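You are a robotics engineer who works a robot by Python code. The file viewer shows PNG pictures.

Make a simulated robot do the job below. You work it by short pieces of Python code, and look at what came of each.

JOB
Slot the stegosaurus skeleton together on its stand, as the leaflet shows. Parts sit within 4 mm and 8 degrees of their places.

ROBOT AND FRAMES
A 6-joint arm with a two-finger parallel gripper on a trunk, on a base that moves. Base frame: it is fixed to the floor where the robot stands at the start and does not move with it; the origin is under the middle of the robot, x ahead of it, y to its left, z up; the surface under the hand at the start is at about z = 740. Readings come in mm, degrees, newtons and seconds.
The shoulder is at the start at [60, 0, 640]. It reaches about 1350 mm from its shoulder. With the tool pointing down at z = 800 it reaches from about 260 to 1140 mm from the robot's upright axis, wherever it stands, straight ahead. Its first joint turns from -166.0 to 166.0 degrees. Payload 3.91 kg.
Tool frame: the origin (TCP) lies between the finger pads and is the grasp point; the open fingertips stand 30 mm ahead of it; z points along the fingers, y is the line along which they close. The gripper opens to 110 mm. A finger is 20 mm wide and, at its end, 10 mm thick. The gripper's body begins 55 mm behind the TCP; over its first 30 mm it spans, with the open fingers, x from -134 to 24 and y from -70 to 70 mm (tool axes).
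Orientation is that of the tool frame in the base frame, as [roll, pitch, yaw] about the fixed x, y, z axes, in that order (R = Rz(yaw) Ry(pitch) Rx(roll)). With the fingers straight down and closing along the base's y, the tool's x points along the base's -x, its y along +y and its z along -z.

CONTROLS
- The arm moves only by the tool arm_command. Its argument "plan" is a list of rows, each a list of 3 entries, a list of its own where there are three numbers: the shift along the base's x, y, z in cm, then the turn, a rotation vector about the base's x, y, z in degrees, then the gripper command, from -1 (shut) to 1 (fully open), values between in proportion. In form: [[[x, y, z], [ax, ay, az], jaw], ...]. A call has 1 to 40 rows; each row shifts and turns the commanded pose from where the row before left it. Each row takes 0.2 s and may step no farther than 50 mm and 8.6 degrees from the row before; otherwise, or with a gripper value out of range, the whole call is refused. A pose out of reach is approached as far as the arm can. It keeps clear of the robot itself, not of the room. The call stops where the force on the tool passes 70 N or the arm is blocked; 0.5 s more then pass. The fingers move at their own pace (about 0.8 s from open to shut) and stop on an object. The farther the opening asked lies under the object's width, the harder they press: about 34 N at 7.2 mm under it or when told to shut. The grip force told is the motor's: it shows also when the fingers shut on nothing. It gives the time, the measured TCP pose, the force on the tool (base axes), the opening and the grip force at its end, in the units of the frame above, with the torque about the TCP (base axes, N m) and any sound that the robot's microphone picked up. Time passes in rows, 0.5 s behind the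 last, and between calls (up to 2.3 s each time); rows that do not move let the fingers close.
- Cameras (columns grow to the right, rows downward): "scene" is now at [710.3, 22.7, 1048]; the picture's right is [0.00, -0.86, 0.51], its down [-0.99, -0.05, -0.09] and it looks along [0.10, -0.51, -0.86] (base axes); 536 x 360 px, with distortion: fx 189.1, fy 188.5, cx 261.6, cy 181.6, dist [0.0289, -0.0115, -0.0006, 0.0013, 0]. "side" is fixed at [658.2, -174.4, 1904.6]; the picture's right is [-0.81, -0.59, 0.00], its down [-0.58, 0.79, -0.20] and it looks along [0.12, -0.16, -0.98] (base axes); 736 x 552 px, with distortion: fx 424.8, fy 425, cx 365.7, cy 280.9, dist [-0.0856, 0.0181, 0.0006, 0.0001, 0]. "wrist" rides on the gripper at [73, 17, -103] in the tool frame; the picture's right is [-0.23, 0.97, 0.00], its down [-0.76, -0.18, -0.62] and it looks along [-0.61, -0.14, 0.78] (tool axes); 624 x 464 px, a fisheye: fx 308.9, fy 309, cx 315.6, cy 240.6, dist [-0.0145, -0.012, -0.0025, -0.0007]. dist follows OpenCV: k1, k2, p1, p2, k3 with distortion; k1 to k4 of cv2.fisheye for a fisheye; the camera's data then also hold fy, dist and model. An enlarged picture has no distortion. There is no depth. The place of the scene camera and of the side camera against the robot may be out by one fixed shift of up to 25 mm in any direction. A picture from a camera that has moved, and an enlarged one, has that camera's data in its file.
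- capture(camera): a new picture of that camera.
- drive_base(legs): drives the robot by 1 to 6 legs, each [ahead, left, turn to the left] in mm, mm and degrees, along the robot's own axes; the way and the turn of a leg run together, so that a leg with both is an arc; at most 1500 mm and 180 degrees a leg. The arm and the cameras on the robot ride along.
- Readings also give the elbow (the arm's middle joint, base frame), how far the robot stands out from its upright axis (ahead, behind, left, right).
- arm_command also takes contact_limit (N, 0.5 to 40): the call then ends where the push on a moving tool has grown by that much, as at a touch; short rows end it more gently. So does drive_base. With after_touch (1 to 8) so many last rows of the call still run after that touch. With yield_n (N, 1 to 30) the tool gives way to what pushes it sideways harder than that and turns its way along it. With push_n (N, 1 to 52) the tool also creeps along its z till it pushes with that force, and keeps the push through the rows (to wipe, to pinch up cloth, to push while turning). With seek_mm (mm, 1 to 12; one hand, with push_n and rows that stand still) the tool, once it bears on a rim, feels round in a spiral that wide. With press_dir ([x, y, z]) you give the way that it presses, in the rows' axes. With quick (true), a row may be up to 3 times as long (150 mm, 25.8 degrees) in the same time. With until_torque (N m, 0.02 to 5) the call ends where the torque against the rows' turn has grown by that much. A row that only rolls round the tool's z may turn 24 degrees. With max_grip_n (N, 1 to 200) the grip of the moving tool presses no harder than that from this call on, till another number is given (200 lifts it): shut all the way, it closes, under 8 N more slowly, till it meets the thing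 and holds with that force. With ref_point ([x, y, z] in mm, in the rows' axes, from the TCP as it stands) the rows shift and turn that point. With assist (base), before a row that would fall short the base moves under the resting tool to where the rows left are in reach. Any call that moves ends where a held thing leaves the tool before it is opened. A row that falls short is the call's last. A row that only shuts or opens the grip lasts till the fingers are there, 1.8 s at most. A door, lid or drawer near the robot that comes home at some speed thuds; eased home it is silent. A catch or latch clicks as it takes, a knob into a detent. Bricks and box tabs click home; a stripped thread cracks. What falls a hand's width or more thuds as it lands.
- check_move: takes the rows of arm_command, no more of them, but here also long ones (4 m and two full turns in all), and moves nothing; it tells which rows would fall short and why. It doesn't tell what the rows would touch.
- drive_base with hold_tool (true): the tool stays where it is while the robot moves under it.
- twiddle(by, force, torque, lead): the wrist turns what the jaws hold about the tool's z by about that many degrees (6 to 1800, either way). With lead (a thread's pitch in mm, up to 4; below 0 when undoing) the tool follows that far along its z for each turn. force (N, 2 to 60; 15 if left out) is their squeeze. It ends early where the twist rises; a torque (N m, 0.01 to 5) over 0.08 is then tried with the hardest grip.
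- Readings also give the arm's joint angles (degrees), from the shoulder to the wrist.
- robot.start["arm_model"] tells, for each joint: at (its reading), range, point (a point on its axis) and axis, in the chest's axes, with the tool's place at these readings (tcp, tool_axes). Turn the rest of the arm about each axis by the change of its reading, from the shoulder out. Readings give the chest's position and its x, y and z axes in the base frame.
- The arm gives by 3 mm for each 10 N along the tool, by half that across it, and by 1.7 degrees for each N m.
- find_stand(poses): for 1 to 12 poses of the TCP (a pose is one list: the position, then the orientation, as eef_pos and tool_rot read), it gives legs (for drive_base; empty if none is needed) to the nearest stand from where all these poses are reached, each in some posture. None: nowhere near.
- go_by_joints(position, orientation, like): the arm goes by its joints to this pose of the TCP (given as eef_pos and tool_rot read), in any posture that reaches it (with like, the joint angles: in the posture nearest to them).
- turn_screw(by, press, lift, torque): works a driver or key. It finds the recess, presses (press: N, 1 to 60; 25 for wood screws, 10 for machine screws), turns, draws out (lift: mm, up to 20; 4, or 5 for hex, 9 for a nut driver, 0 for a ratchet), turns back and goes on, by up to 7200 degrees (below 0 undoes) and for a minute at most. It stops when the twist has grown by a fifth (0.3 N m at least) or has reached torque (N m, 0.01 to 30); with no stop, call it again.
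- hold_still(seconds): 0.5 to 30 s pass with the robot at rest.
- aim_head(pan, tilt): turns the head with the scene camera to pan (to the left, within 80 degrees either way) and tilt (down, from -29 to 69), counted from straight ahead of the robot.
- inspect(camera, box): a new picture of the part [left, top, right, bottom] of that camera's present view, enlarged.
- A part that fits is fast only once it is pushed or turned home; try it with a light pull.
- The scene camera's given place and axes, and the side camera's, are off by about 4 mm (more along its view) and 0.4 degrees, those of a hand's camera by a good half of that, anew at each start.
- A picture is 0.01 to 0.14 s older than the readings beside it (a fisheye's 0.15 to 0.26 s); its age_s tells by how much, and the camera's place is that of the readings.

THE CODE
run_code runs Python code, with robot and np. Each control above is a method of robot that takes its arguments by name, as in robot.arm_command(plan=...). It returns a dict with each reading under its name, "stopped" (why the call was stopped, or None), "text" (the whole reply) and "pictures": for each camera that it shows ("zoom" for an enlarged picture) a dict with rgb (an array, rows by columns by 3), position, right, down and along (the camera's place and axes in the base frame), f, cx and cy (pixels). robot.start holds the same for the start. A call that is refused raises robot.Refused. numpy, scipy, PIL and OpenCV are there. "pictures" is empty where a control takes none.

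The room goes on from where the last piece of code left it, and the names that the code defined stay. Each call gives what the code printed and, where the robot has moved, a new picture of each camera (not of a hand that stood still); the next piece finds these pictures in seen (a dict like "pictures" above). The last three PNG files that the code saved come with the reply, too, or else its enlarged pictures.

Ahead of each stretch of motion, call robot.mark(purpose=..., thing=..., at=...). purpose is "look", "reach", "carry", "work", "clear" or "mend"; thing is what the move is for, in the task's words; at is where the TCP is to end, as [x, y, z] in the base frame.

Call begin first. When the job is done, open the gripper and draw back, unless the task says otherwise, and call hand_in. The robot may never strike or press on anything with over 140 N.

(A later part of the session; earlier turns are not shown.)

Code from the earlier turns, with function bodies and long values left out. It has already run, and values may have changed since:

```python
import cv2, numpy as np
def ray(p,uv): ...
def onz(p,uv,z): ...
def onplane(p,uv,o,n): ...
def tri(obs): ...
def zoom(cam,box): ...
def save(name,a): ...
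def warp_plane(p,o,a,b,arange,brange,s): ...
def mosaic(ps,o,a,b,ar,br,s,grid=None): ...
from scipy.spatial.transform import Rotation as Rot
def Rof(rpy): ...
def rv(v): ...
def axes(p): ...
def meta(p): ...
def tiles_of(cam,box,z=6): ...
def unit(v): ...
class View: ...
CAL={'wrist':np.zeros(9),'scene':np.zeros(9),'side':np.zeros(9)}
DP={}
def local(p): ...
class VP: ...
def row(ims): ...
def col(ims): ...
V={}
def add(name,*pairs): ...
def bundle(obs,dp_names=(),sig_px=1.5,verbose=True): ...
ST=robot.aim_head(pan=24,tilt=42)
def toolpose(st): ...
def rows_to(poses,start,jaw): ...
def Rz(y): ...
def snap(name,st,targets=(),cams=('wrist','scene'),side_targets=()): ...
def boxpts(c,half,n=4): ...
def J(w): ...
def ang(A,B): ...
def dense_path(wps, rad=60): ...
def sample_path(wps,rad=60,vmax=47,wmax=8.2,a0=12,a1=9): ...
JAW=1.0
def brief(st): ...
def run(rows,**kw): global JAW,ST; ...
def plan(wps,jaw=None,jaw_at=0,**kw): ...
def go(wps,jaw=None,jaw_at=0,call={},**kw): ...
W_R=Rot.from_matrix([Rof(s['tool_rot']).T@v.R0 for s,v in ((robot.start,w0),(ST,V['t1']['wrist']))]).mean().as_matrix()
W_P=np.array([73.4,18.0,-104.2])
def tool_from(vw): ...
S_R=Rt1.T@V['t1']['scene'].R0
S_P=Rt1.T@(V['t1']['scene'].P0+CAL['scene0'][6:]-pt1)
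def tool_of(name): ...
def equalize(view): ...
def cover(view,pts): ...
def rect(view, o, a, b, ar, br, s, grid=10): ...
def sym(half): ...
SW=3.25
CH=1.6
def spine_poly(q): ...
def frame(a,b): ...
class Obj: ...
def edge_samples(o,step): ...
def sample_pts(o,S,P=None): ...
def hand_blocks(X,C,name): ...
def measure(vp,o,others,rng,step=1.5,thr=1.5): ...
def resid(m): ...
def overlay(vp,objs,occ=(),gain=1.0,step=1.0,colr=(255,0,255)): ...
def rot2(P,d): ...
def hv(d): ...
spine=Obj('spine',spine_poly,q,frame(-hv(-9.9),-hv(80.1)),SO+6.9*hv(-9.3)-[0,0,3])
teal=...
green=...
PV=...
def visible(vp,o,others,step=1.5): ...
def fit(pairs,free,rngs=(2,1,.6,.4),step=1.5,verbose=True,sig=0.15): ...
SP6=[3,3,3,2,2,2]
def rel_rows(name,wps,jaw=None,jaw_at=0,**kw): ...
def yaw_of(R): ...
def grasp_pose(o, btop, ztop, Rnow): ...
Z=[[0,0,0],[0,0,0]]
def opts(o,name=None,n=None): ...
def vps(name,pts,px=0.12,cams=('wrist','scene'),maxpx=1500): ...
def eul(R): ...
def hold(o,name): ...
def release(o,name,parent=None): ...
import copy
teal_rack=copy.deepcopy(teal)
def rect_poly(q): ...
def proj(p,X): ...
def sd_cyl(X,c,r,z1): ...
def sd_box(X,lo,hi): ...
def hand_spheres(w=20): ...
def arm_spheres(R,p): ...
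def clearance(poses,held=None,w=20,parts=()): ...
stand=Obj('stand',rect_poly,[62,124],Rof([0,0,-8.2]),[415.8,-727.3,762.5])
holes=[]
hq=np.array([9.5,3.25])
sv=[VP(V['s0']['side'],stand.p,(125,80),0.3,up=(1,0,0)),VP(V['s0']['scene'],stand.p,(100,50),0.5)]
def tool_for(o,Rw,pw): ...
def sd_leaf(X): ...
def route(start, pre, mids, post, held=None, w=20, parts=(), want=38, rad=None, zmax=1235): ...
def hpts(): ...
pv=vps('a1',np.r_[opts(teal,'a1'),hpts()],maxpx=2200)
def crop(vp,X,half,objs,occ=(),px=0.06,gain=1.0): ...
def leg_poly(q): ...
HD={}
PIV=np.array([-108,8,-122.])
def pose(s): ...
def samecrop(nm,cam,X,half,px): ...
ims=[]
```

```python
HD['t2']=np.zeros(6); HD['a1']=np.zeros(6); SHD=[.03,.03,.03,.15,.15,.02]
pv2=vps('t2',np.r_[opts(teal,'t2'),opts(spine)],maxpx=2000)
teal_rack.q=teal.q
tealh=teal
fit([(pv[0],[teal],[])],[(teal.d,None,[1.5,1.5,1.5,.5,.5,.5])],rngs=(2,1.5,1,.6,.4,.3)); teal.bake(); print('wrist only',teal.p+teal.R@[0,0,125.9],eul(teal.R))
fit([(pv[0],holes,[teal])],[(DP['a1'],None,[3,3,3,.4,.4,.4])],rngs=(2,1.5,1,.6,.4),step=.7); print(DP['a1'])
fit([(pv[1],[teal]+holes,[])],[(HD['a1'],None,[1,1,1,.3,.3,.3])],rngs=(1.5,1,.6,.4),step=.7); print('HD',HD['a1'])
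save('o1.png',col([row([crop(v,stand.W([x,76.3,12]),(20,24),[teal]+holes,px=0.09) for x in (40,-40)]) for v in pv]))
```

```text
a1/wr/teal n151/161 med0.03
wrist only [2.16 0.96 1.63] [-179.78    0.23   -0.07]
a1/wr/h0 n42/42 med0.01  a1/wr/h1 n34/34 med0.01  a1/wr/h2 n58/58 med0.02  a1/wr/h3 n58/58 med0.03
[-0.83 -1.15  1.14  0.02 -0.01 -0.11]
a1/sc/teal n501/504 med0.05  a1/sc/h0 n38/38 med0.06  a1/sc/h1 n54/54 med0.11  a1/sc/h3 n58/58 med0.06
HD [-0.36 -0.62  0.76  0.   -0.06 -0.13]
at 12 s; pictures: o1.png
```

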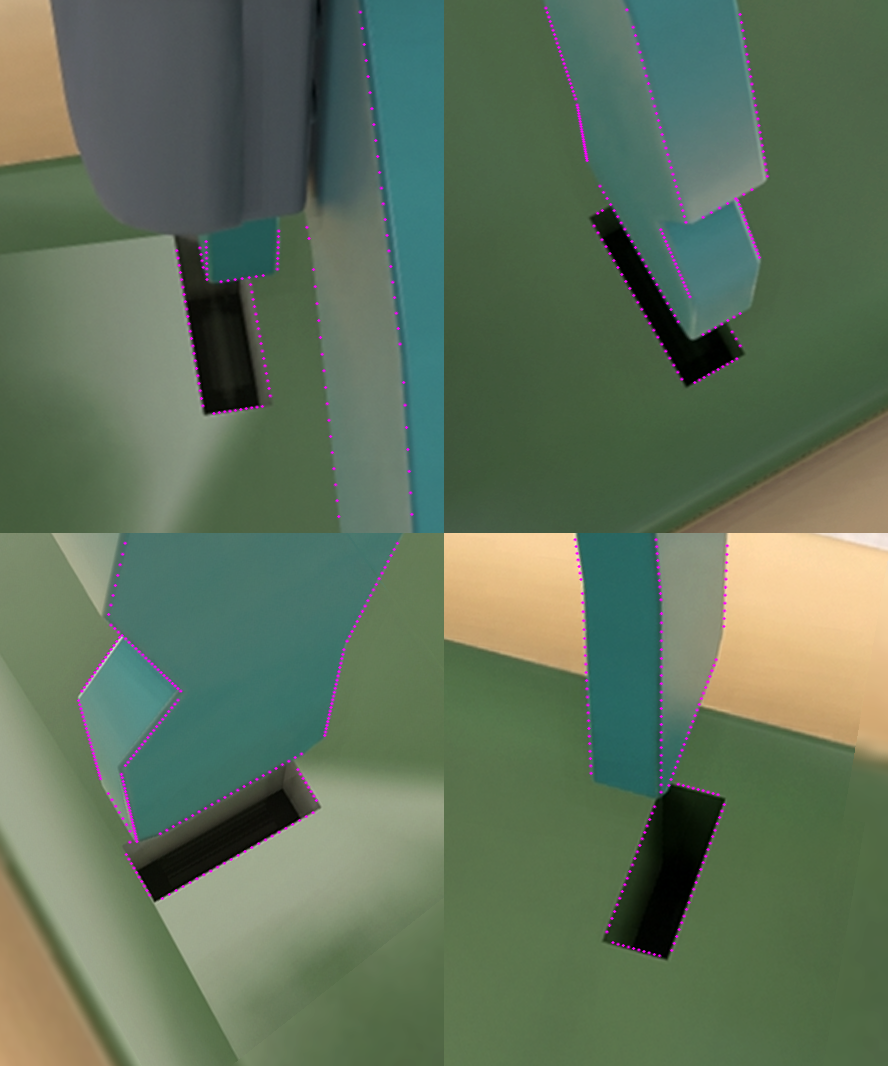

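```python
HD['t1']=np.zeros(6)
R_,P_=V['a1']['scene'].pose(); Rt,pt=tool_of('a1'); Rc=Rt.T@R_; pc=Rt.T@(P_-pt)
old=CAL['scene'].copy(); CAL['scene'][:3]=S_R.T@(pc-S_P); CAL['scene'][3:6]=np.degrees(Rot.from_matrix(S_R.T@Rc).as_rotvec()); HD['a1'][:]=0
print(old,CAL['scene'])
RK=[spine,teal_rack,green]
fit([(PV['t1','scene'][0],RK,[])],[(HD['t1'],None,[1,1,1,.3,.3,.3])],rngs=(1.5,1,.6,.4)); print(HD['t1'])
teal2=copy.copy(teal); teal2.d=teal.d
fit([(pv2[1],[spine,teal],[])],[(HD['t2'],None,[1,1,1,.3,.3,.3])],rngs=(1.5,1,.6,.4)); print(HD['t2'])
pairs=[(v[0],RK,[]) for v in PV.values()]+[(v,[spine,teal],[]) for v in pv2]+[(v,[teal]+holes,[]) for v in pv]+[(sv[0],holes,[])]
free=[(CAL['wrist'],range(6),[2,2,2,.25,.25,.25],0),(CAL['scene'],range(6),[8,8,8,1,1,1]),(CAL['scene0'],range(6),[8,8,8,1,1,1]),(CAL['side'],range(6),[8,8,8,1,1,1])]
free+=[(DP[k],None,[.8,.8,.8,.12,.12,.12],0) for k in ('t1','t2','a1')]+[(HD[k],None,SHD,0) for k in ('t1','t2','a1')]
free+=[(o.d,None,SP6) for o in RK+[teal,stand]]+[(o.q,None,0.5) for o in RK]+[(hq,None,.3)]+[(h_.d,[0,2],.2) for h_ in holes]
sd=fit(pairs,free,rngs=(.8,.8,.6,.5,.4,.4))
for o in RK+[teal,stand]+holes: o.bake()
print(CAL,DP,HD,sep='\n'); print(teal.q,hq,[h_.p for h_ in holes],stand.p,eul(stand.R),teal.p+teal.R@[0,0,teal.q[0]],eul(teal.R),sep='\n')
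def rel(o,ref,name): R,p=o.pose(name); A,t=ref.pose(name); return A.T@R,A.T@(p-t)
R,p=rel(teal,stand,'a1'); print('leg in stand',p,eul(R),[ (p+R@[x,0,teal.q[20]]).round(2) for x in (-40,40)])
```

```text
[-0.6   0.3  -0.83 -0.33  0.24 -0.08  0.    0.    0.  ] [ 0.28 -0.39 -0.46 -0.29  0.31 -0.19  0.    0.    0.  ]
t1/sc/spine n508/513 med0.05  t1/sc/teal n271/279 med0.05
[ 0.35  0.62 -0.75 -0.01  0.06  0.13]
t2/sc/spine n150/154 med0.09  t2/sc/teal n202/227 med0.05
[0.26 0.29 0.27 0.08 0.03 0.1 ]
s0/si/spine n632/653 med0.08  s0/si/teal n218/221 med0.09  s0/si/green n211/213 med0.07  s0/sc/spine n433/438 med0.06  s0/sc/teal n299/301 med0.08  s0/sc/green n321/325 med0.08  s0/wr/spine n363/365 med0.04  s0/wr/green n307/312 med0.09  t1/wr/spine n326/332 med0.05  t1/wr/teal n244/246 med0.05  t1/sc/spine n512/520 med0.06  t1/sc/teal n276/283 med0.06  t2/wr/spine n387/393 med0.05  t2/wr/teal n143/152 med0.07  t2/sc/spine n150/153 med0.07  t2/sc/teal n200/228 med0.05  a1/wr/teal n150/156 med0.08  a1/wr/h0 n18/18 med0.03  a1/wr/h1 n16/16 med0.02  a1/wr/h2 n26/26 med0.01  a1/wr/h3 n26/26 med0.05  a1/sc/teal n226/227 med0.06  a1/sc/h0 n16/16 med0.03  a1/sc/h1 n24/24 med0.01  a1/sc/h3 n26/26 med0.04  s0/si/h0 n26/26 med0.08  s0/si/h1 n26/26 med0.06  s0/si/h2 n26/26 med0.02  s0/si/h3 n26/26 med0.10
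{'wrist': array([ 0.31, -0.03,  0.28, -0.11, -0.03,  0.04,  0.  ,  0.  ,  0.  ]), 'scene': array([-0.19,  0.29, -1.18, -0.25,  0.18, -0.19,  0.  ,  0.  ,  0.  ]), 'side': array([-1.27, -0.84, -0.19, -0.04,  0.16, -0.12,  8.77, 11.06, -2.45]), 'scene0': array([-0.89,  0.25, -0.34, -0.35,  0.09, -0.36,  9.06, 10.16, -2.53])}
{'t1': array([ 0.18,  0.17, -1.09,  0.09, -0.  ,  0.05]), 't2': array([ 1.26, -0.38,  0.23, -0.03, -0.01,  0.03]), 'a1': array([-0.52, -0.6 ,  0.25, -0.02,  0.02, -0.03])}
{'t2': array([ 0.01, -0.  ,  0.01, -0.02, -0.03, -0.  ]), 'a1': array([ 0.  , -0.01,  0.  ,  0.07, -0.08, -0.01]), 't1': array([-0.01,  0.01, -0.01, -0.05,  0.11,  0.02])}
[126.06  11.62  13.07  26.01 116.08  41.81  89.15  47.98  53.84  43.98  32.92  49.02  22.63  31.39  28.38  44.04  23.25  70.09   8.06  88.4   -4.21   0.83]
[9.27 3.17]
[array([40.06, 76.2 ,  0.  ]), array([-40.05,  76.21,   0.  ]), array([ 46.13, -76.18,   0.  ]), array([-46.14, -76.23,   0.  ])]
[ 416.58 -726.33  762.11]
[-0.06  0.1  -8.19]
[2.39 0.86 0.59]
[-179.99    0.08   -0.05]
leg in stand [ 0.46 75.93 30.61] [  -0.02    0.19 -179.86] [array([40.48, 76.03, 26.53]), array([-39.52,  75.84,  26.26])]
at 12 s; pictures: none, as the robot has not moved
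```

```python
def held_pts(o): R,p=toolpose(ST); A,t=o.rel(); return p+(sample_pts(o,edge_samples(o,6))[0]@A.T+t)@R.T
def newstop(name,pts,cams=('wrist','scene')):
    snap(name,ST,pts,cams); DP[name]=np.zeros(6); HD[name]=np.zeros(6)
Rl=stand.R@Rof([0,0,180])
A,t=tool_for(teal,Rl,stand.W([0,76.2,4.2+2]))
rows=rel_rows('a1',[(A,t)],vmax=10,a0=5,a1=3); print(np.sum([r[0] for r in rows],0)*10,np.sum([r[1] for r in rows],0))
run(rows)
newstop('a2',np.r_[held_pts(teal),hpts()]); DP['a2'][:]=DP['a1']
pv=vps('a2',np.r_[opts(teal,'a2'),hpts()],maxpx=2200)
fit([(v,holes,[teal]) for v in pv],[(DP['a2'],None,[2,2,2,.3,.3,.3])],rngs=(2,1.5,1,.6),step=.7)
fit([(v,[teal]+holes,[]) for v in pv],[(DP['a2'],None,[2,2,2,.3,.3,.3]),(HD['a2'],None,SHD,0),(teal.d,None,[.1,.05,.1,.05,.1,.05])],rngs=(.6,.4,.3),step=.7); teal.bake()
R,p=rel(teal,stand,'a2'); print('leg in stand',p,eul(R),[ (p+R@[x,0,teal.q[20]]).round(2) for x in (-40,40)],HD['a2'],DP['a2'])
save('o1.png',row([crop(v,stand.W([x,76.3,3]),(16,20),[teal]+holes,px=0.08) for v in pv for x in (40,-40)]))
```

```text
[ -0.04   0.29 -24.41] [ 0.01  0.19 -0.14]
t 14.0 pos [429.1, -653.9, 893.6] rot [179.9, 0.2, 171.8] F [0.1, 0.4, -0.2] M [-0.02, -0.03, -0.01] w 5.6 g 34.3 stop None ["joints allow a turn about the tool's z of: [220.0, -120.0]"]
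a2/wr/h0 n5/13 med0.20  a2/wr/h1 n20/22 med0.02  a2/wr/h2 n58/58 med0.01  a2/wr/h3 n58/58 med0.02  a2/sc/h0 n23/30 med0.55  a2/sc/h1 n11/31 med0.03  a2/sc/h3 n30/48 med0.14
a2/wr/teal n327/345 med0.07  a2/wr/h0 n15/15 med0.05  a2/wr/h1 n30/30 med0.03  a2/wr/h2 n58/58 med0.03  a2/wr/h3 n58/58 med0.03  a2/sc/teal n487/504 med0.04  a2/sc/h0 n13/30 med0.22  a2/sc/h1 n12/32 med0.03  a2/sc/h3 n30/51 med0.19
leg in stand [-0.1  74.74  5.75] [  -0.08    0.2  -179.85] [array([39.92, 74.85,  1.67]), array([-40.08,  74.64,   1.4 ])] [-0.   -0.    0.    0.1  -0.04 -0.01] [ 0.19 -1.04  1.05  0.16  0.07  0.03]
at 14 s; pictures: scene, wrist, side, o1.png
```

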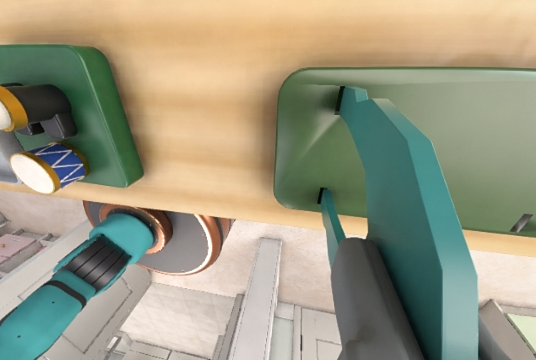

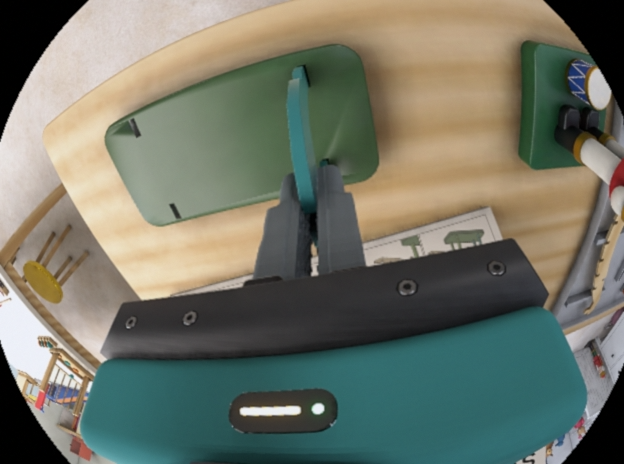

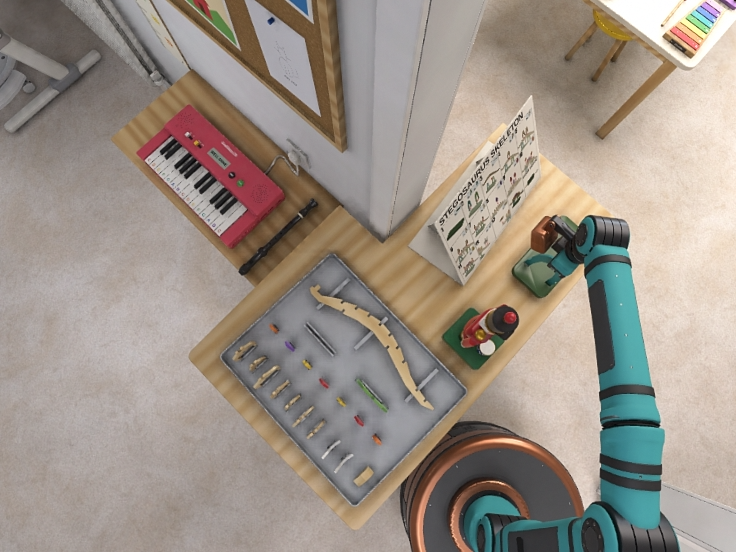

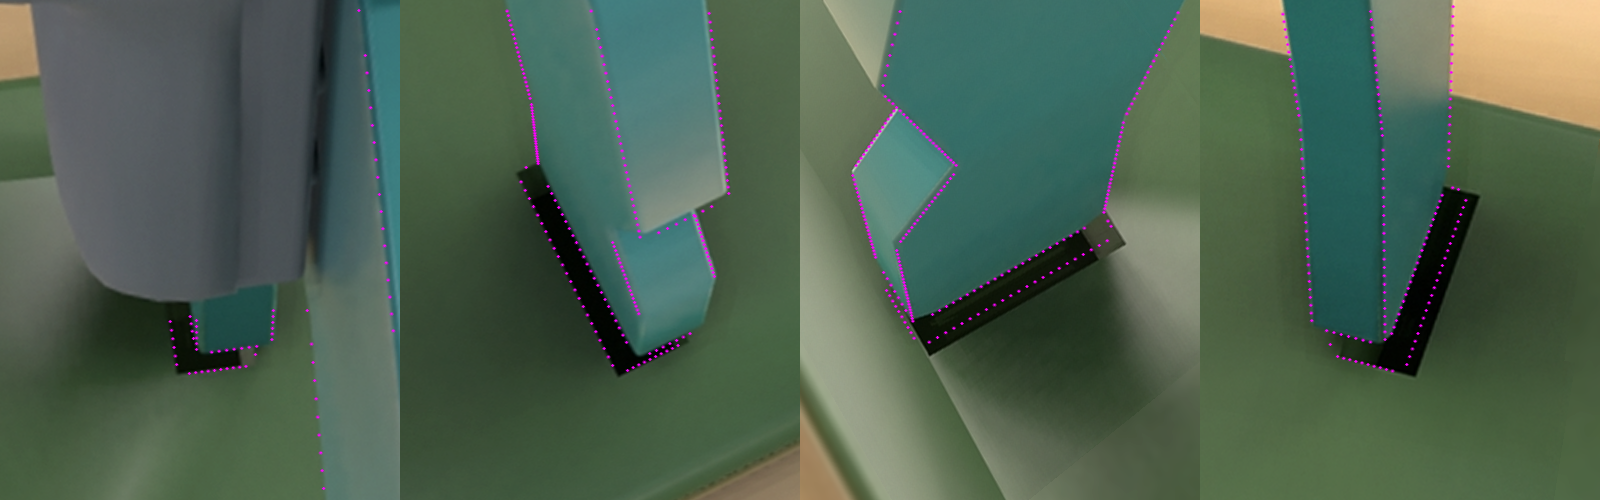

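```python
DP['a2'][:]=DP['a1']; HD['a2'][:]=HD['a1']
fit([(pv[1],holes[:2],[teal])],[(DP['a2'],[0,1],3)],rngs=(2,1.5,1,.6),step=.7); print(DP['a2'])
fit([(v,holes,[teal]) for v in pv],[(DP['a2'],None,[2,2,2,.2,.2,.2])],rngs=(1.5,1,.8,.6),step=.7)
fit([(v,[teal]+holes,[]) for v in pv],[(DP['a2'],None,[2,2,2,.3,.3,.3]),(HD['a2'],None,SHD,0),(teal.d,None,[.1,.05,.1,.05,.1,.05])],rngs=(.6,.4,.3),step=.7); teal.bake()
R,p=rel(teal,stand,'a2'); print('leg in stand',p,eul(R),[ (p+R@[x,0,teal.q[20]]).round(2) for x in (-40,40)],HD['a2'],DP['a2'])
for k in ('a1','a2'): print(k,tool_of(k)[1],eul(tool_of(k)[0]),tool_from(V[k]['wrist'])[1],V[k]['wrist'].st['eef_pos'],V[k]['wrist'].st['joint angles'],V[k]['wrist'].st['robot x, y, heading'],V[k]['wrist'].st['chest position'])
save('o1.png',row([crop(v,stand.W([x,76.3,3]),(16,20),[teal]+holes,px=0.08) for v in pv for x in (40,-40)]))
```

```text
a2/sc/h0 n33/33 med0.03  a2/sc/h1 n21/34 med0.04
[ 0.04 -1.91  0.25 -0.02  0.02 -0.03]
a2/wr/h0 n15/15 med0.15  a2/wr/h1 n30/30 med0.07  a2/wr/h2 n58/58 med0.03  a2/wr/h3 n58/58 med0.09  a2/sc/h0 n22/30 med0.34  a2/sc/h1 n12/32 med0.09  a2/sc/h3 n24/52 med0.22
a2/wr/teal n325/344 med0.05  a2/wr/h0 n15/15 med0.15  a2/wr/h1 n30/30 med0.03  a2/wr/h2 n58/58 med0.03  a2/wr/h3 n58/58 med0.03  a2/sc/teal n489/504 med0.03  a2/sc/h0 n19/31 med0.10  a2/sc/h1 n12/32 med0.03  a2/sc/h3 n26/51 med0.17
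leg in stand [-0.02 74.65  5.87] [  -0.08    0.15 -179.89] [array([39.99, 74.73,  1.76]), array([-40.01,  74.58,   1.55])] [-0.   -0.    0.    0.11 -0.04 -0.  ] [ 0.37 -1.18  1.13  0.21  0.11 -0.  ]
a1 [ 429.96 -652.3   919.3 ] [-179.97    0.18  171.9 ] [ 430.48 -651.7   919.05] [430.4, -651.2, 919.1] [60.5, 15.2, 0.0, 87.3, 0.2, 77.2, -52.4] [1.8, 2.2, 0.2] [61.3, -1.8, 640.1]
a2 [ 429.49 -653.75  894.45] [179.88   0.1  171.89] [ 429.12 -652.56  893.32] [429.1, -653.9, 893.6] [60.6, 15.7, 0.0, 89.1, 0.2, 74.9, -52.5] [1.8, 2.2, 0.2] [61.3, -1.8, 640.1]
at 14 s; pictures: o1.png
```

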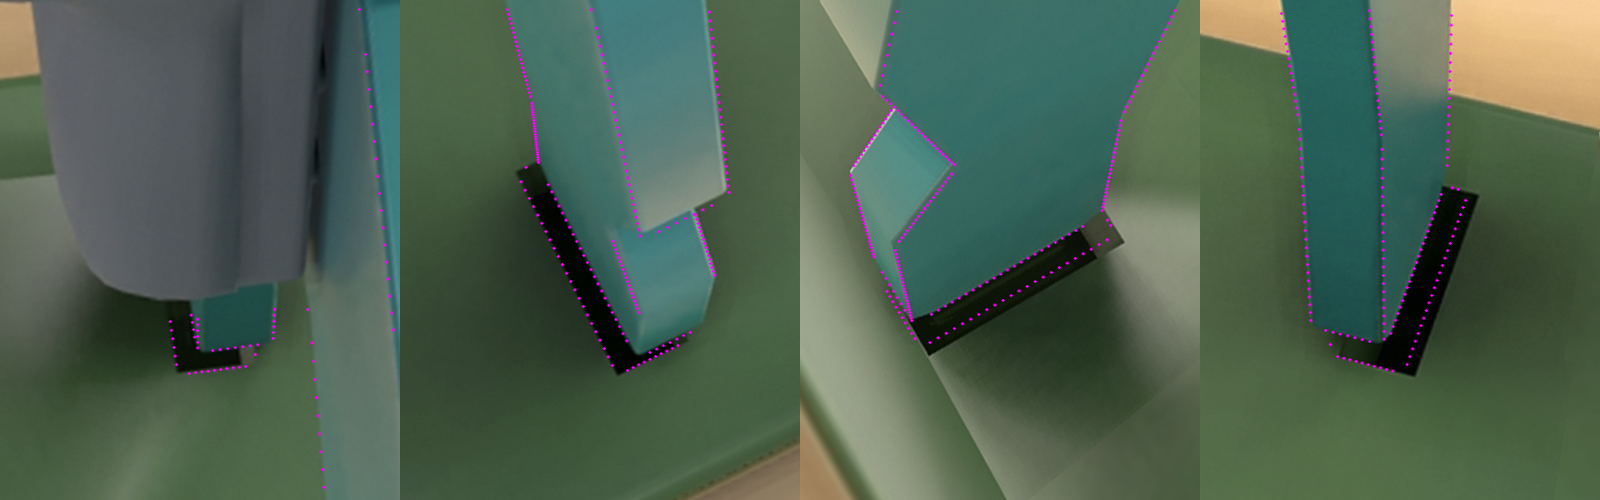

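```python
for c in ('wrist','scene'): print(c,[(t['age_s'],t['position'].tolist()) for t in [V['a2'][c].base]+V['a2'][c].tiles][:12])
newstop('a3',np.r_[held_pts(teal),hpts()]); DP['a3'][:]=DP['a2']; HD['a3'][:]=HD['a1']
for c in ('wrist','scene'): print(c,[(t['age_s'],t['position'].tolist()) for t in [V['a3'][c].base]+V['a3'][c].tiles][:3])
pv=vps('a3',np.r_[opts(teal,'a3'),hpts()],maxpx=2200)
fit([(v,holes,[teal]) for v in pv],[(DP['a3'],None,[2,2,2,.2,.2,.2])],rngs=(1.5,1.2,1,.8,.6),step=.7)
fit([(v,[teal]+holes,[]) for v in pv],[(DP['a3'],None,[2,2,2,.3,.3,.3]),(HD['a3'],None,SHD,0),(teal.d,None,[.1,.05,.1,.05,.1,.05])],rngs=(.6,.4,.3),step=.7); teal.bake()
R,p=rel(teal,stand,'a3'); print('leg in stand',p,eul(R),[ (p+R@[x,0,teal.q[20]]).round(2) for x in (-40,40)],HD['a3'],DP['a3'])
save('o1.png',row([crop(v,stand.W([x,76.3,3]),(16,20),[teal]+holes,px=0.08) for v in pv for x in (40,-40)]))
```

```text
wrist [(0.211, [358.6, -624.2, 997.2]), (0.211, [358.6, -624.2, 997.2]), (0.211, [358.6, -624.2, 997.2]), (0.211, [358.6, -624.2, 997.2]), (0.211, [358.6, -624.2, 997.2]), (0.211, [358.6, -624.2, 997.2])]
scene [(0.038, [480.0, -640.0, 913.3]), (0.038, [480.0, -640.0, 913.3]), (0.038, [480.0, -640.0, 913.3]), (0.038, [480.0, -640.0, 913.3]), (0.038, [480.0, -640.0, 913.3]), (0.038, [480.0, -640.0, 913.3]), (0.038, [480.0, -640.0, 913.3]), (0.038, [480.0, -640.0, 913.3]), (0.038, [480.0, -640.0, 913.3]), (0.038, [480.0, -640.0, 913.3])]
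wrist [(0.211, [358.6, -624.2, 997.2]), (0.211, [358.6, -624.2, 997.2]), (0.211, [358.6, -624.2, 997.2])]
scene [(0.038, [480.0, -640.0, 913.3]), (0.038, [480.0, -640.0, 913.3]), (0.038, [480.0, -640.0, 913.3])]
a3/wr/h0 n15/15 med0.21  a3/wr/h1 n30/30 med0.04  a3/wr/h2 n58/58 med0.03  a3/wr/h3 n58/58 med0.03  a3/sc/h0 n20/31 med0.29  a3/sc/h1 n12/32 med0.08  a3/sc/h3 n30/51 med0.30
a3/wr/teal n325/344 med0.04  a3/wr/h0 n15/15 med0.10  a3/wr/h1 n30/30 med0.02  a3/wr/h2 n58/58 med0.03  a3/wr/h3 n58/58 med0.02  a3/sc/teal n492/505 med0.03  a3/sc/h0 n11/31 med0.08  a3/sc/h1 n12/32 med0.02  a3/sc/h3 n28/51 med0.23
leg in stand [-0.05 74.62  5.87] [  -0.07    0.16 -179.89] [array([39.96, 74.7 ,  1.78]), array([-40.04,  74.55,   1.55])] [-0.   -0.   -0.    0.12 -0.04 -0.  ] [ 0.31 -1.17  1.13  0.21  0.09  0.01]
at 14 s; pictures: o1.png
```

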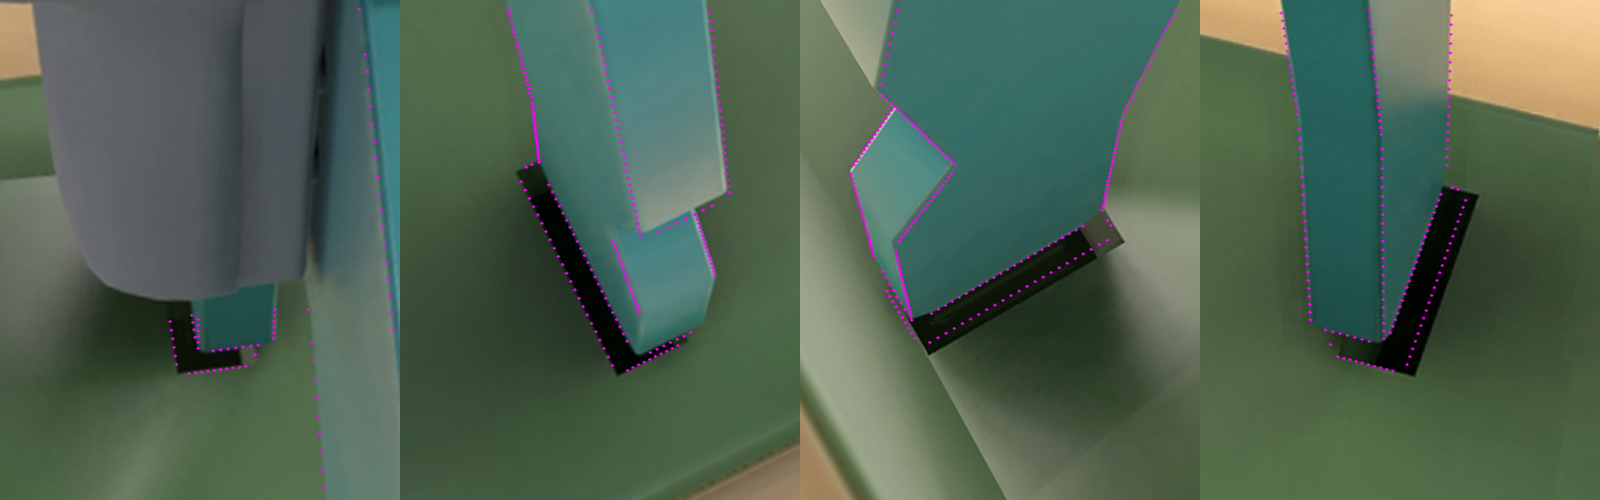

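```python
def still(s=0.6):
    global ST
    ST=robot.hold_still(seconds=s); brief(ST)
still(1.0)
newstop('a3',np.r_[held_pts(teal),hpts()]); HD['a3'][:]=HD['a1']; DP['a3'][:]=DP['a1']
pv=vps('a3',np.r_[opts(teal,'a3'),hpts()],maxpx=2200)
fit([(v,holes,[teal]) for v in pv],[(DP['a3'],None,[2,2,2,.2,.2,.2])],rngs=(2,1.5,1.2,1,.8,.6),step=.7)
fit([(v,[teal]+holes,[]) for v in pv],[(DP['a3'],None,[2,2,2,.3,.3,.3]),(HD['a3'],None,SHD,0),(teal.d,None,[.1,.05,.1,.05,.1,.05])],rngs=(.6,.4,.3),step=.7); teal.bake()
R,p=rel(teal,stand,'a3'); print('leg in stand',p,eul(R),[ (p+R@[x,0,teal.q[20]]).round(2) for x in (-40,40)],HD['a3'],DP['a3'])
k='a3';print(k,tool_of(k)[1],eul(tool_of(k)[0]),tool_from(V[k]['wrist'])[1],V[k]['wrist'].st['eef_pos'],V[k]['wrist'].st['joint angles'])
save('o1.png',row([crop(v,stand.W([x,76.3,3]),(16,20),[teal]+holes,px=0.08) for v in pv for x in (40,-40)]))
```

```text
t 15.0 pos [429.1, -653.8, 893.6] rot [179.9, 0.1, 171.8] F [0.2, -0.3, -0.3] M [0.02, -0.02, -0.03] w 5.6 g 34.0 stop None ['mean force: [0.07, -0.1, -0.1]']
a3/wr/h0 n17/17 med0.04  a3/wr/h1 n32/32 med0.16  a3/wr/h2 n58/58 med0.02  a3/wr/h3 n58/58 med0.03  a3/sc/h0 n33/33 med0.06  a3/sc/h1 n34/34 med0.07  a3/sc/h3 n56/57 med0.03
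a3/wr/teal n326/343 med0.04  a3/wr/h0 n17/17 med0.04  a3/wr/h1 n32/32 med0.05  a3/wr/h2 n58/58 med0.02  a3/wr/h3 n58/58 med0.16  a3/sc/teal n483/505 med0.04  a3/sc/h0 n26/26 med0.02  a3/sc/h1 n33/33 med0.03  a3/sc/h3 n56/57 med0.04
leg in stand [ 0.16 73.81  6.58] [   0.01    0.34 -179.89] [array([40.19, 73.88,  2.61]), array([-39.81,  73.73,   2.14])] [ 0.   -0.01  0.01  0.1  -0.08 -0.01] [-0.08 -1.78  1.89  0.1  -0.09  0.01]
a3 [ 429.02 -654.33  895.2 ] [179.96   0.3  171.9 ] [ 429.11 -652.55  893.3 ] [429.1, -653.8, 893.6] [60.6, 15.7, 0.0, 89.1, 0.2, 74.9, -52.5]
at 15 s; pictures: scene, wrist, side, o1.png
```

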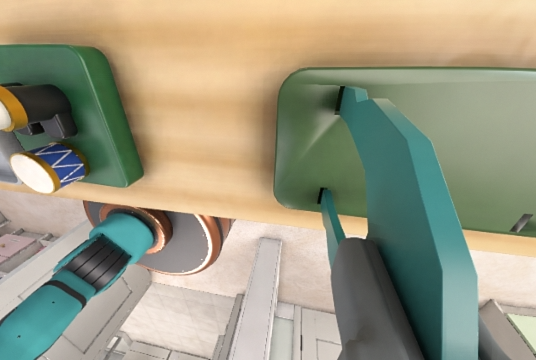

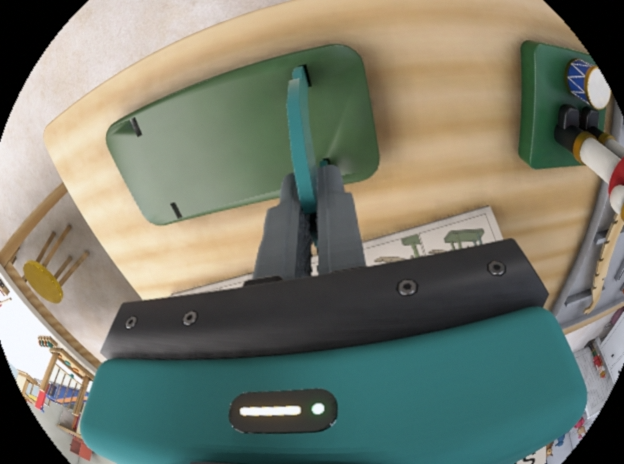

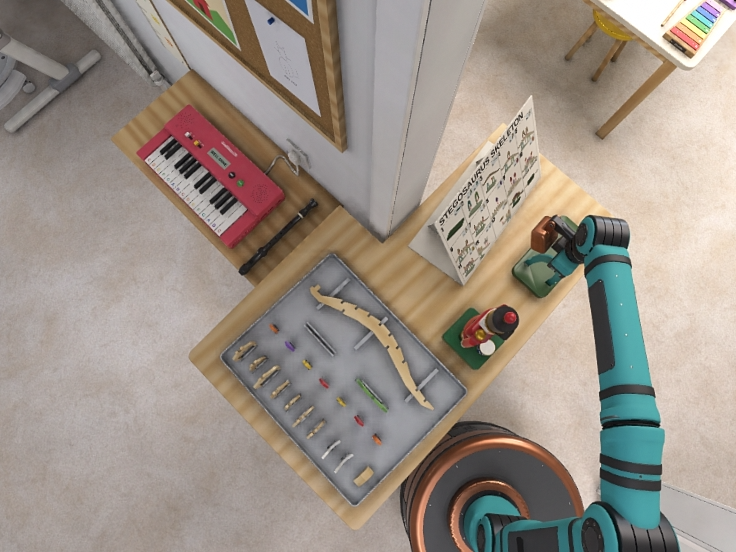

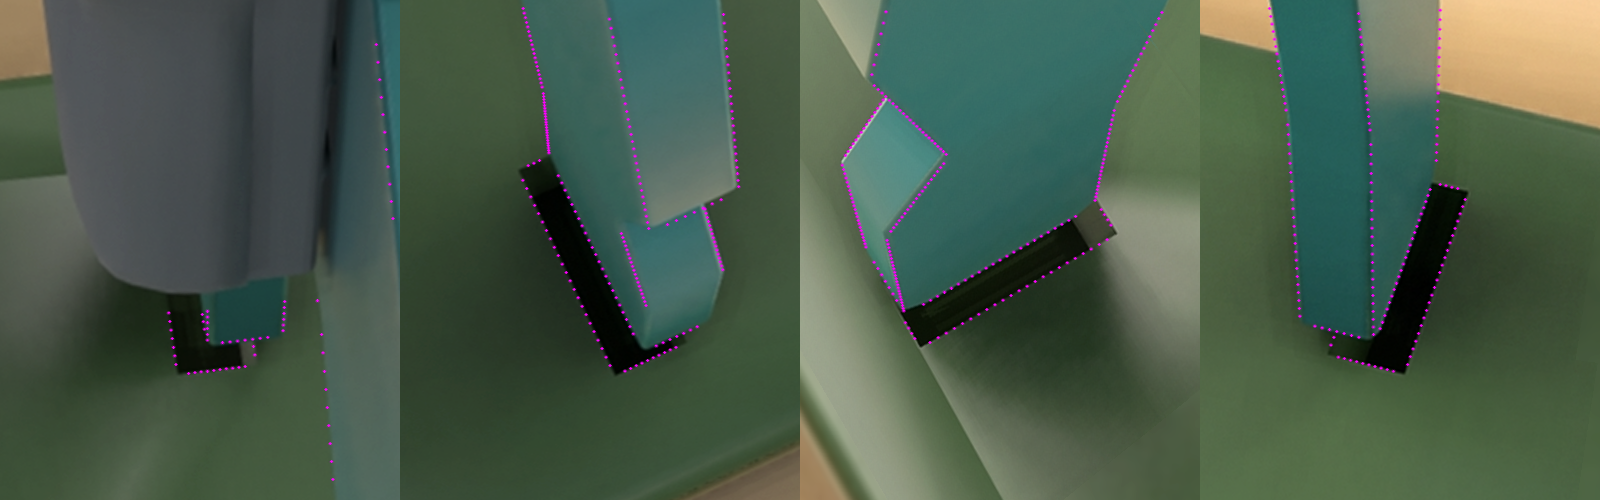

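```python
pva1=vps('a1',np.r_[opts(teal,'a1'),hpts()],maxpx=2200); pva3=pv
def recal(pairs,dps,hds,loose,objs,shapes,extra=()):
    free=[(CAL['wrist'],range(6),[2,2,2,.25,.25,.25],0),(CAL['scene'],range(6),[8,8,8,1,1,1]),(CAL['scene0'],range(6),[8,8,8,1,1,1]),(CAL['side'],range(6),[8,8,8,1,1,1])]
    free+=[(DP[k],None,[1,1,1,.12,.12,.12],0) for k in dps]+[(HD[k],None,SHD,0) for k in hds]+[(HD[k],None,[1.5,1.5,1.5,.2,.2,.2],0) for k in loose]
    free+=[(o.d,None,SP6) for o in objs]+[(o.q,None,0.5) for o in shapes]+list(extra)
    sd=fit(pairs,free,rngs=(.8,.6,.5,.4,.4),verbose=False)
    for o in list(objs)+holes: o.bake()
    fit(pairs,[(DP[dps[0]],[0],1e-3)],rngs=(.4,))
    return sd
pairs=[(v[0],RK,[]) for v in PV.values()]+[(v,[spine,teal],[]) for v in pv2]+[(v,holes,[teal]) for v in pva1]+[(v,[teal]+holes,[]) for v in pva3]+[(sv[0],holes,[])]
sd=recal(pairs,('t1','t2','a1','a3'),('t2','a3'),('t1','a1'),RK+[teal,stand],RK,[(hq,None,.3)]+[(h_.d,[0,2],.2) for h_ in holes])
print(CAL,DP,HD,sep='\n'); print(teal.q,hq,[h_.p for h_ in holes],stand.p,eul(stand.R),teal.p+teal.R@[0,0,teal.q[0]],eul(teal.R),sep='\n')
R,p=rel(teal,stand,'a3'); print('leg in stand',p,eul(R),[ (p+R@[x,0,teal.q[20]]).round(2) for x in (-40,40)])
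def delta(o,ref,name,Rl,pl,pt_local,rot=True):
    # rows' shift and turn (base axes) that bring o's point pt_local to pl (ref frame) with orientation Rl
    A,t=ref.pose(name); Ro,po=o.pose(name); Q=(A@Rl)@Ro.T if rot else np.eye(3); Rt,pt=tool_of(name)
    x=po+Ro@pt_local; tgt=t+A@pl; new=tgt+Q@(pt-x)
    return new-pt,np.degrees(Rot.from_matrix(Q).as_rotvec())
dp,dr=delta(teal,stand,'a3',Rof([0,0,180]),[0,76.2,1.5],np.array([0,0,teal.q[20]])); print(dp,dr)
def step(dp,dr=(0,0,0),n=2,settle=2,**kw):
    return run([[np.array(dp)/10/n,np.array(dr)/n,JAW]]*n+[Z+[JAW]]*settle,**kw)
step(dp,dr)
def locate(name,held,refs,occ=(),rngs=(2,1.5,1.2,1,.8,.6),prev=None,pts=None,hs=(.1,.05,.1,.05,.1,.05),step_=.7):
    P=np.concatenate([opts(o) if not o.hole else boxpts(o.W([0,0,0]),[12,6,0],3) for o in refs]) if pts is None else pts
    newstop(name,np.r_[held_pts(held),P] if held is not None else P)
    if prev: DP[name][:]=DP[prev]; HD[name][:]=HD[prev]
    pv=vps(name,np.r_[opts(held,name),P] if held is not None else P,maxpx=2200); H=[held] if held is not None else []
    fit([(v,refs,H+list(occ)) for v in pv],[(DP[name],None,[2,2,2,.15,.15,.15])],rngs=rngs,step=step_,verbose=False)
    fit([(v,H+refs,occ) for v in pv],[(DP[name],None,[2,2,2,.15,.15,.15]),(HD[name],None,SHD,0)]+[(o.d,None,hs) for o in H],rngs=(.6,.4,.3),step=step_)
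    for o in H: o.bake()
    return pv
pv=locate('a4',teal,holes,prev='a3')
R,p=rel(teal,stand,'a4'); print('leg in stand',p,eul(R),[ (p+R@[x,0,teal.q[20]]).round(2) for x in (-40,40)],HD['a4'],DP['a4'])
save('o1.png',row([crop(v,stand.W([x,76.3,3]),(16,20),[teal]+holes,px=0.08) for v in pv for x in (40,-40)]))
```

```text
s0/si/spine n633/647 med0.09  s0/si/teal n218/223 med0.08  s0/si/green n215/216 med0.08  s0/sc/spine n434/439 med0.06  s0/sc/teal n297/299 med0.08  s0/sc/green n328/332 med0.08  s0/wr/spine n361/365 med0.04  s0/wr/green n316/321 med0.08  t1/wr/spine n335/340 med0.04  t1/wr/teal n241/243 med0.04  t1/sc/spine n512/522 med0.05  t1/sc/teal n275/282 med0.05  t2/wr/spine n393/401 med0.05  t2/wr/teal n136/141 med0.06  t2/sc/spine n152/158 med0.07  t2/sc/teal n206/231 med0.05  a1/wr/h0 n18/18 med0.03  a1/wr/h1 n16/16 med0.02  a1/wr/h2 n26/26 med0.03  a1/wr/h3 n26/26 med0.02  a1/sc/h0 n16/16 med0.01  a1/sc/h1 n24/24 med0.01  a1/sc/h3 n26/26 med0.04  a3/wr/teal n147/147 med0.04  a3/wr/h0 n8/8 med0.01  a3/wr/h1 n14/14 med0.02  a3/wr/h2 n26/26 med0.02  a3/wr/h3 n26/26 med0.02  a3/sc/teal n228/231 med0.05  a3/sc/h0 n13/13 med0.01  a3/sc/h1 n16/16 med0.04  a3/sc/h3 n24/24 med0.04  s0/si/h0 n26/26 med0.20  s0/si/h1 n26/26 med0.09  s0/si/h2 n26/26 med0.03  s0/si/h3 n26/26 med0.12
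{'wrist': array([ 0.11,  0.27,  0.1 , -0.1 ,  0.02,  0.06,  0.  ,  0.  ,  0.  ]), 'scene': array([ 0.32, -0.44, -1.31, -0.37,  0.12, -0.17,  0.  ,  0.  ,  0.  ]), 'side': array([-0.15, -1.34, -0.09, -0.07,  0.1 , -0.09,  8.77, 11.06, -2.45]), 'scene0': array([-0.76,  0.28, -0.64, -0.34,  0.04, -0.38,  9.06, 10.16, -2.53])}
{'t1': array([ 0.22,  0.3 , -1.34,  0.13,  0.02,  0.06]), 't2': array([ 1.3 , -0.11,  0.22, -0.  ,  0.01,  0.01]), 'a1': array([-0.7 , -0.06, -0.54, -0.02,  0.01, -0.03]), 'a2': array([ 0.37, -1.18,  1.13,  0.21,  0.11, -0.  ]), 'a3': array([-0.03, -1.  ,  0.99,  0.01,  0.01,  0.01])}
{'t2': array([ 0.  , -0.  ,  0.  , -0.03,  0.04,  0.01]), 'a1': array([-0.16,  0.18, -0.19,  0.02, -0.01, -0.03]), 't1': array([ 0.65,  0.6 , -1.12, -0.04, -0.01,  0.01]), 'a2': array([-0.  , -0.  ,  0.  ,  0.11, -0.04, -0.  ]), 'a3': array([-0.  , -0.  , -0.  ,  0.04, -0.03, -0.01])}
[126.13  11.62  13.06  26.01 116.09  41.89  89.12  48.04  53.72  43.93  33.01  49.02  22.63  31.42  28.39  44.03  23.29  70.12   8.04  88.42  -4.25   0.71]
[9.27 3.18]
[array([40.09, 76.2 ,  0.  ]), array([-40.05,  76.19,   0.  ]), array([ 46.12, -76.15,   0.  ]), array([-46.16, -76.23,   0.  ])]
[ 416.54 -725.78  761.37]
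[-0.1   0.01 -8.17]
[1.7  0.7  0.49]
[-180.      0.29   -0.03]
leg in stand [ 0.26 73.82  6.43] [  -0.04   -0.08 -179.89] [array([40.25, 73.9 ,  2.13]), array([-39.75,  73.75,   2.23])]
[-0.08  2.5  -0.68] [-0.05 -0.07 -0.11]
t 15.8 pos [429.0, -650.9, 896.3] rot [179.9, 0.2, 171.8] F [0.8, 0.4, 0.0] M [-0.04, -0.03, 0.0] w 5.6 g 33.9 stop None ['mean force: [-0.21, 0.45, -0.35]', "joints allow a turn about the tool's z of: [220.0, -120.0]"]
a4/wr/teal n329/343 med0.04  a4/wr/h0 n10/10 med0.03  a4/wr/h2 n58/58 med0.03  a4/wr/h3 n58/58 med0.02  a4/sc/teal n490/510 med0.03  a4/sc/h0 n11/11 med0.09  a4/sc/h1 n32/32 med0.02  a4/sc/h3 n47/47 med0.04
leg in stand [-0.79 76.25  6.91] [  -0.01    0.   -179.88] [array([39.21, 76.34,  2.66]), array([-40.79,  76.17,   2.66])] [-0.   -0.    0.    0.04 -0.03 -0.01] [-0.78 -0.52 -0.84 -0.05  0.04  0.1 ]
at 16 s; pictures: scene, wrist, side, o1.png
```

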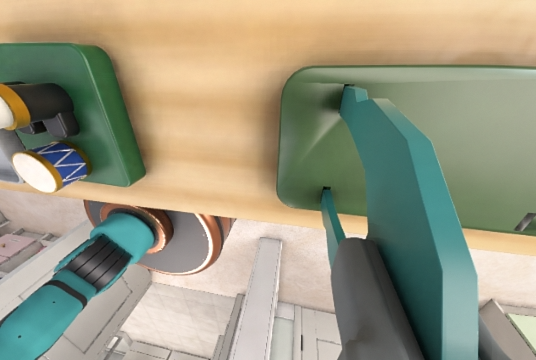

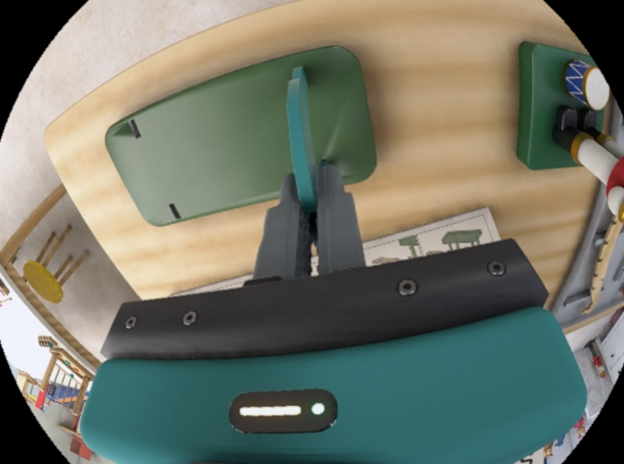

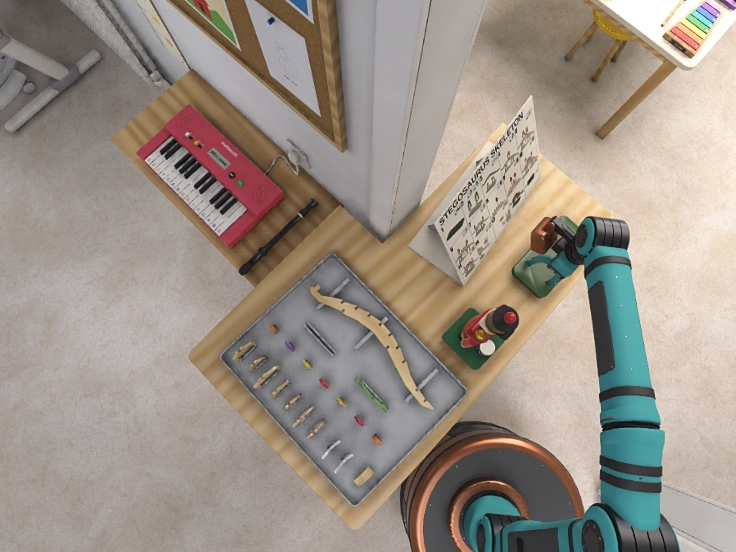

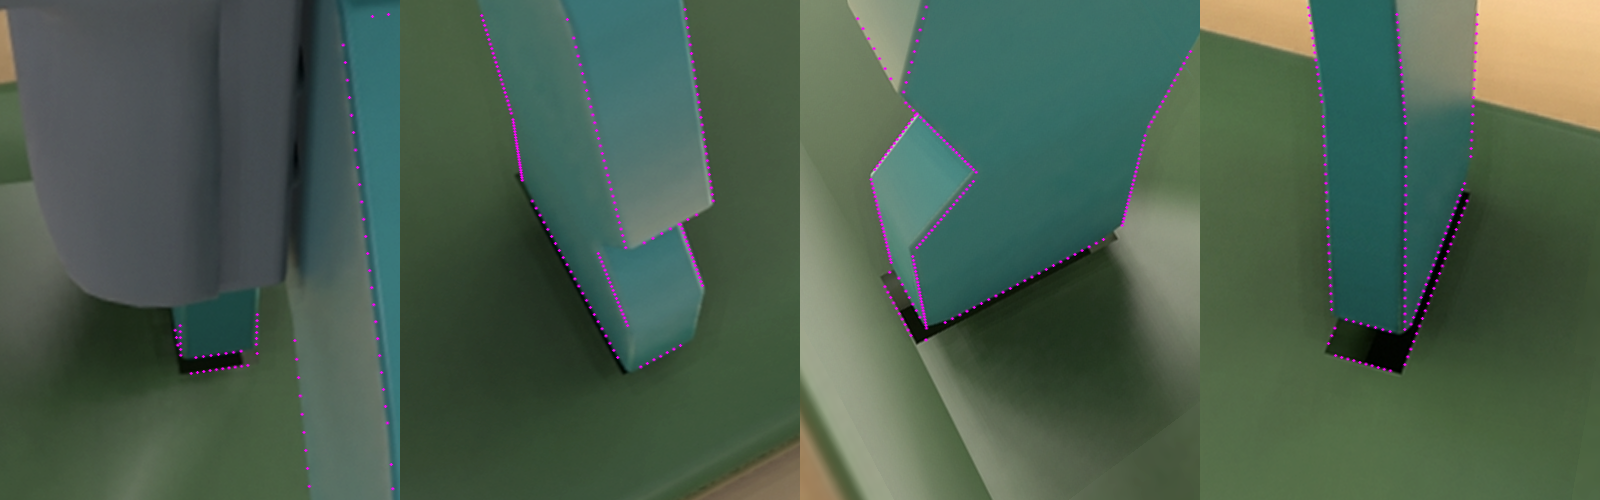

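```python
dp,dr=delta(teal,stand,'a4',Rof([0,0,180]),[0,76.2,2.66],np.array([0,0,teal.q[20]])); print(dp,dr)
rows=[[np.r_[dp[:2]/2,-1]/10,dr/2,JAW]]*2+[[[0,0,-0.1],[0,0,0],JAW]]*5
run(rows,contact_limit=4)
still(0.5)
pv=locate('a5',teal,holes,prev='a4')
R,p=rel(teal,stand,'a5'); print('leg in stand',p,eul(R),[ (p+R@[x,0,teal.q[20]]).round(2) for x in (-40,40)],HD['a5'],DP['a5'])
save('o1.png',row([crop(v,stand.W([x,76.3,3]),(16,20),[teal]+holes,px=0.08) for v in pv for x in (40,-40)]))
```

```text
[ 0.78 -0.16  0.  ] [-0.01  0.   -0.12]
t 17.7 pos [429.8, -650.8, 892.9] rot [179.9, 0.1, 171.8] F [-1.2, 0.2, -0.4] M [-0.01, 0.0, 0.01] w 5.6 g 33.5 stop stopped in row 7: the force on the tool changed by as much as was asked; the commanded pose now lies on the row's line, as far along as the tool got ["joints allow a turn about the tool's z of: [220.0, -120.0]", "stopped in row 7: the force on the tool changed by as much as was asked; the commanded pose now lies on the row's line, as far along as the tool got"]
t 18.2 pos [429.8, -650.7, 893.1] rot [179.9, 0.1, 171.8] F [0.4, -0.6, 0.1] M [0.02, -0.04, 0.01] w 5.6 g 33.7 stop None ['mean force: [0.05, 0.04, -0.08]']
a5/wr/teal n329/343 med0.03  a5/wr/h0 n17/17 med0.04  a5/wr/h1 n30/30 med0.04  a5/wr/h2 n58/58 med0.03  a5/wr/h3 n58/58 med0.03  a5/sc/teal n495/511 med0.03  a5/sc/h0 n22/22 med0.03  a5/sc/h1 n20/20 med0.01  a5/sc/h3 n46/47 med0.04
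leg in stand [ 1.31 75.46  5.05] [   0.01   -0.   -179.9 ] [array([41.31, 75.53,  0.8 ]), array([-38.69,  75.39,   0.8 ])] [-0.   -0.   -0.    0.04 -0.03 -0.01] [-0.44 -1.13  0.71 -0.04  0.08 -0.03]
at 18 s; pictures: scene, wrist, side, o1.png
```

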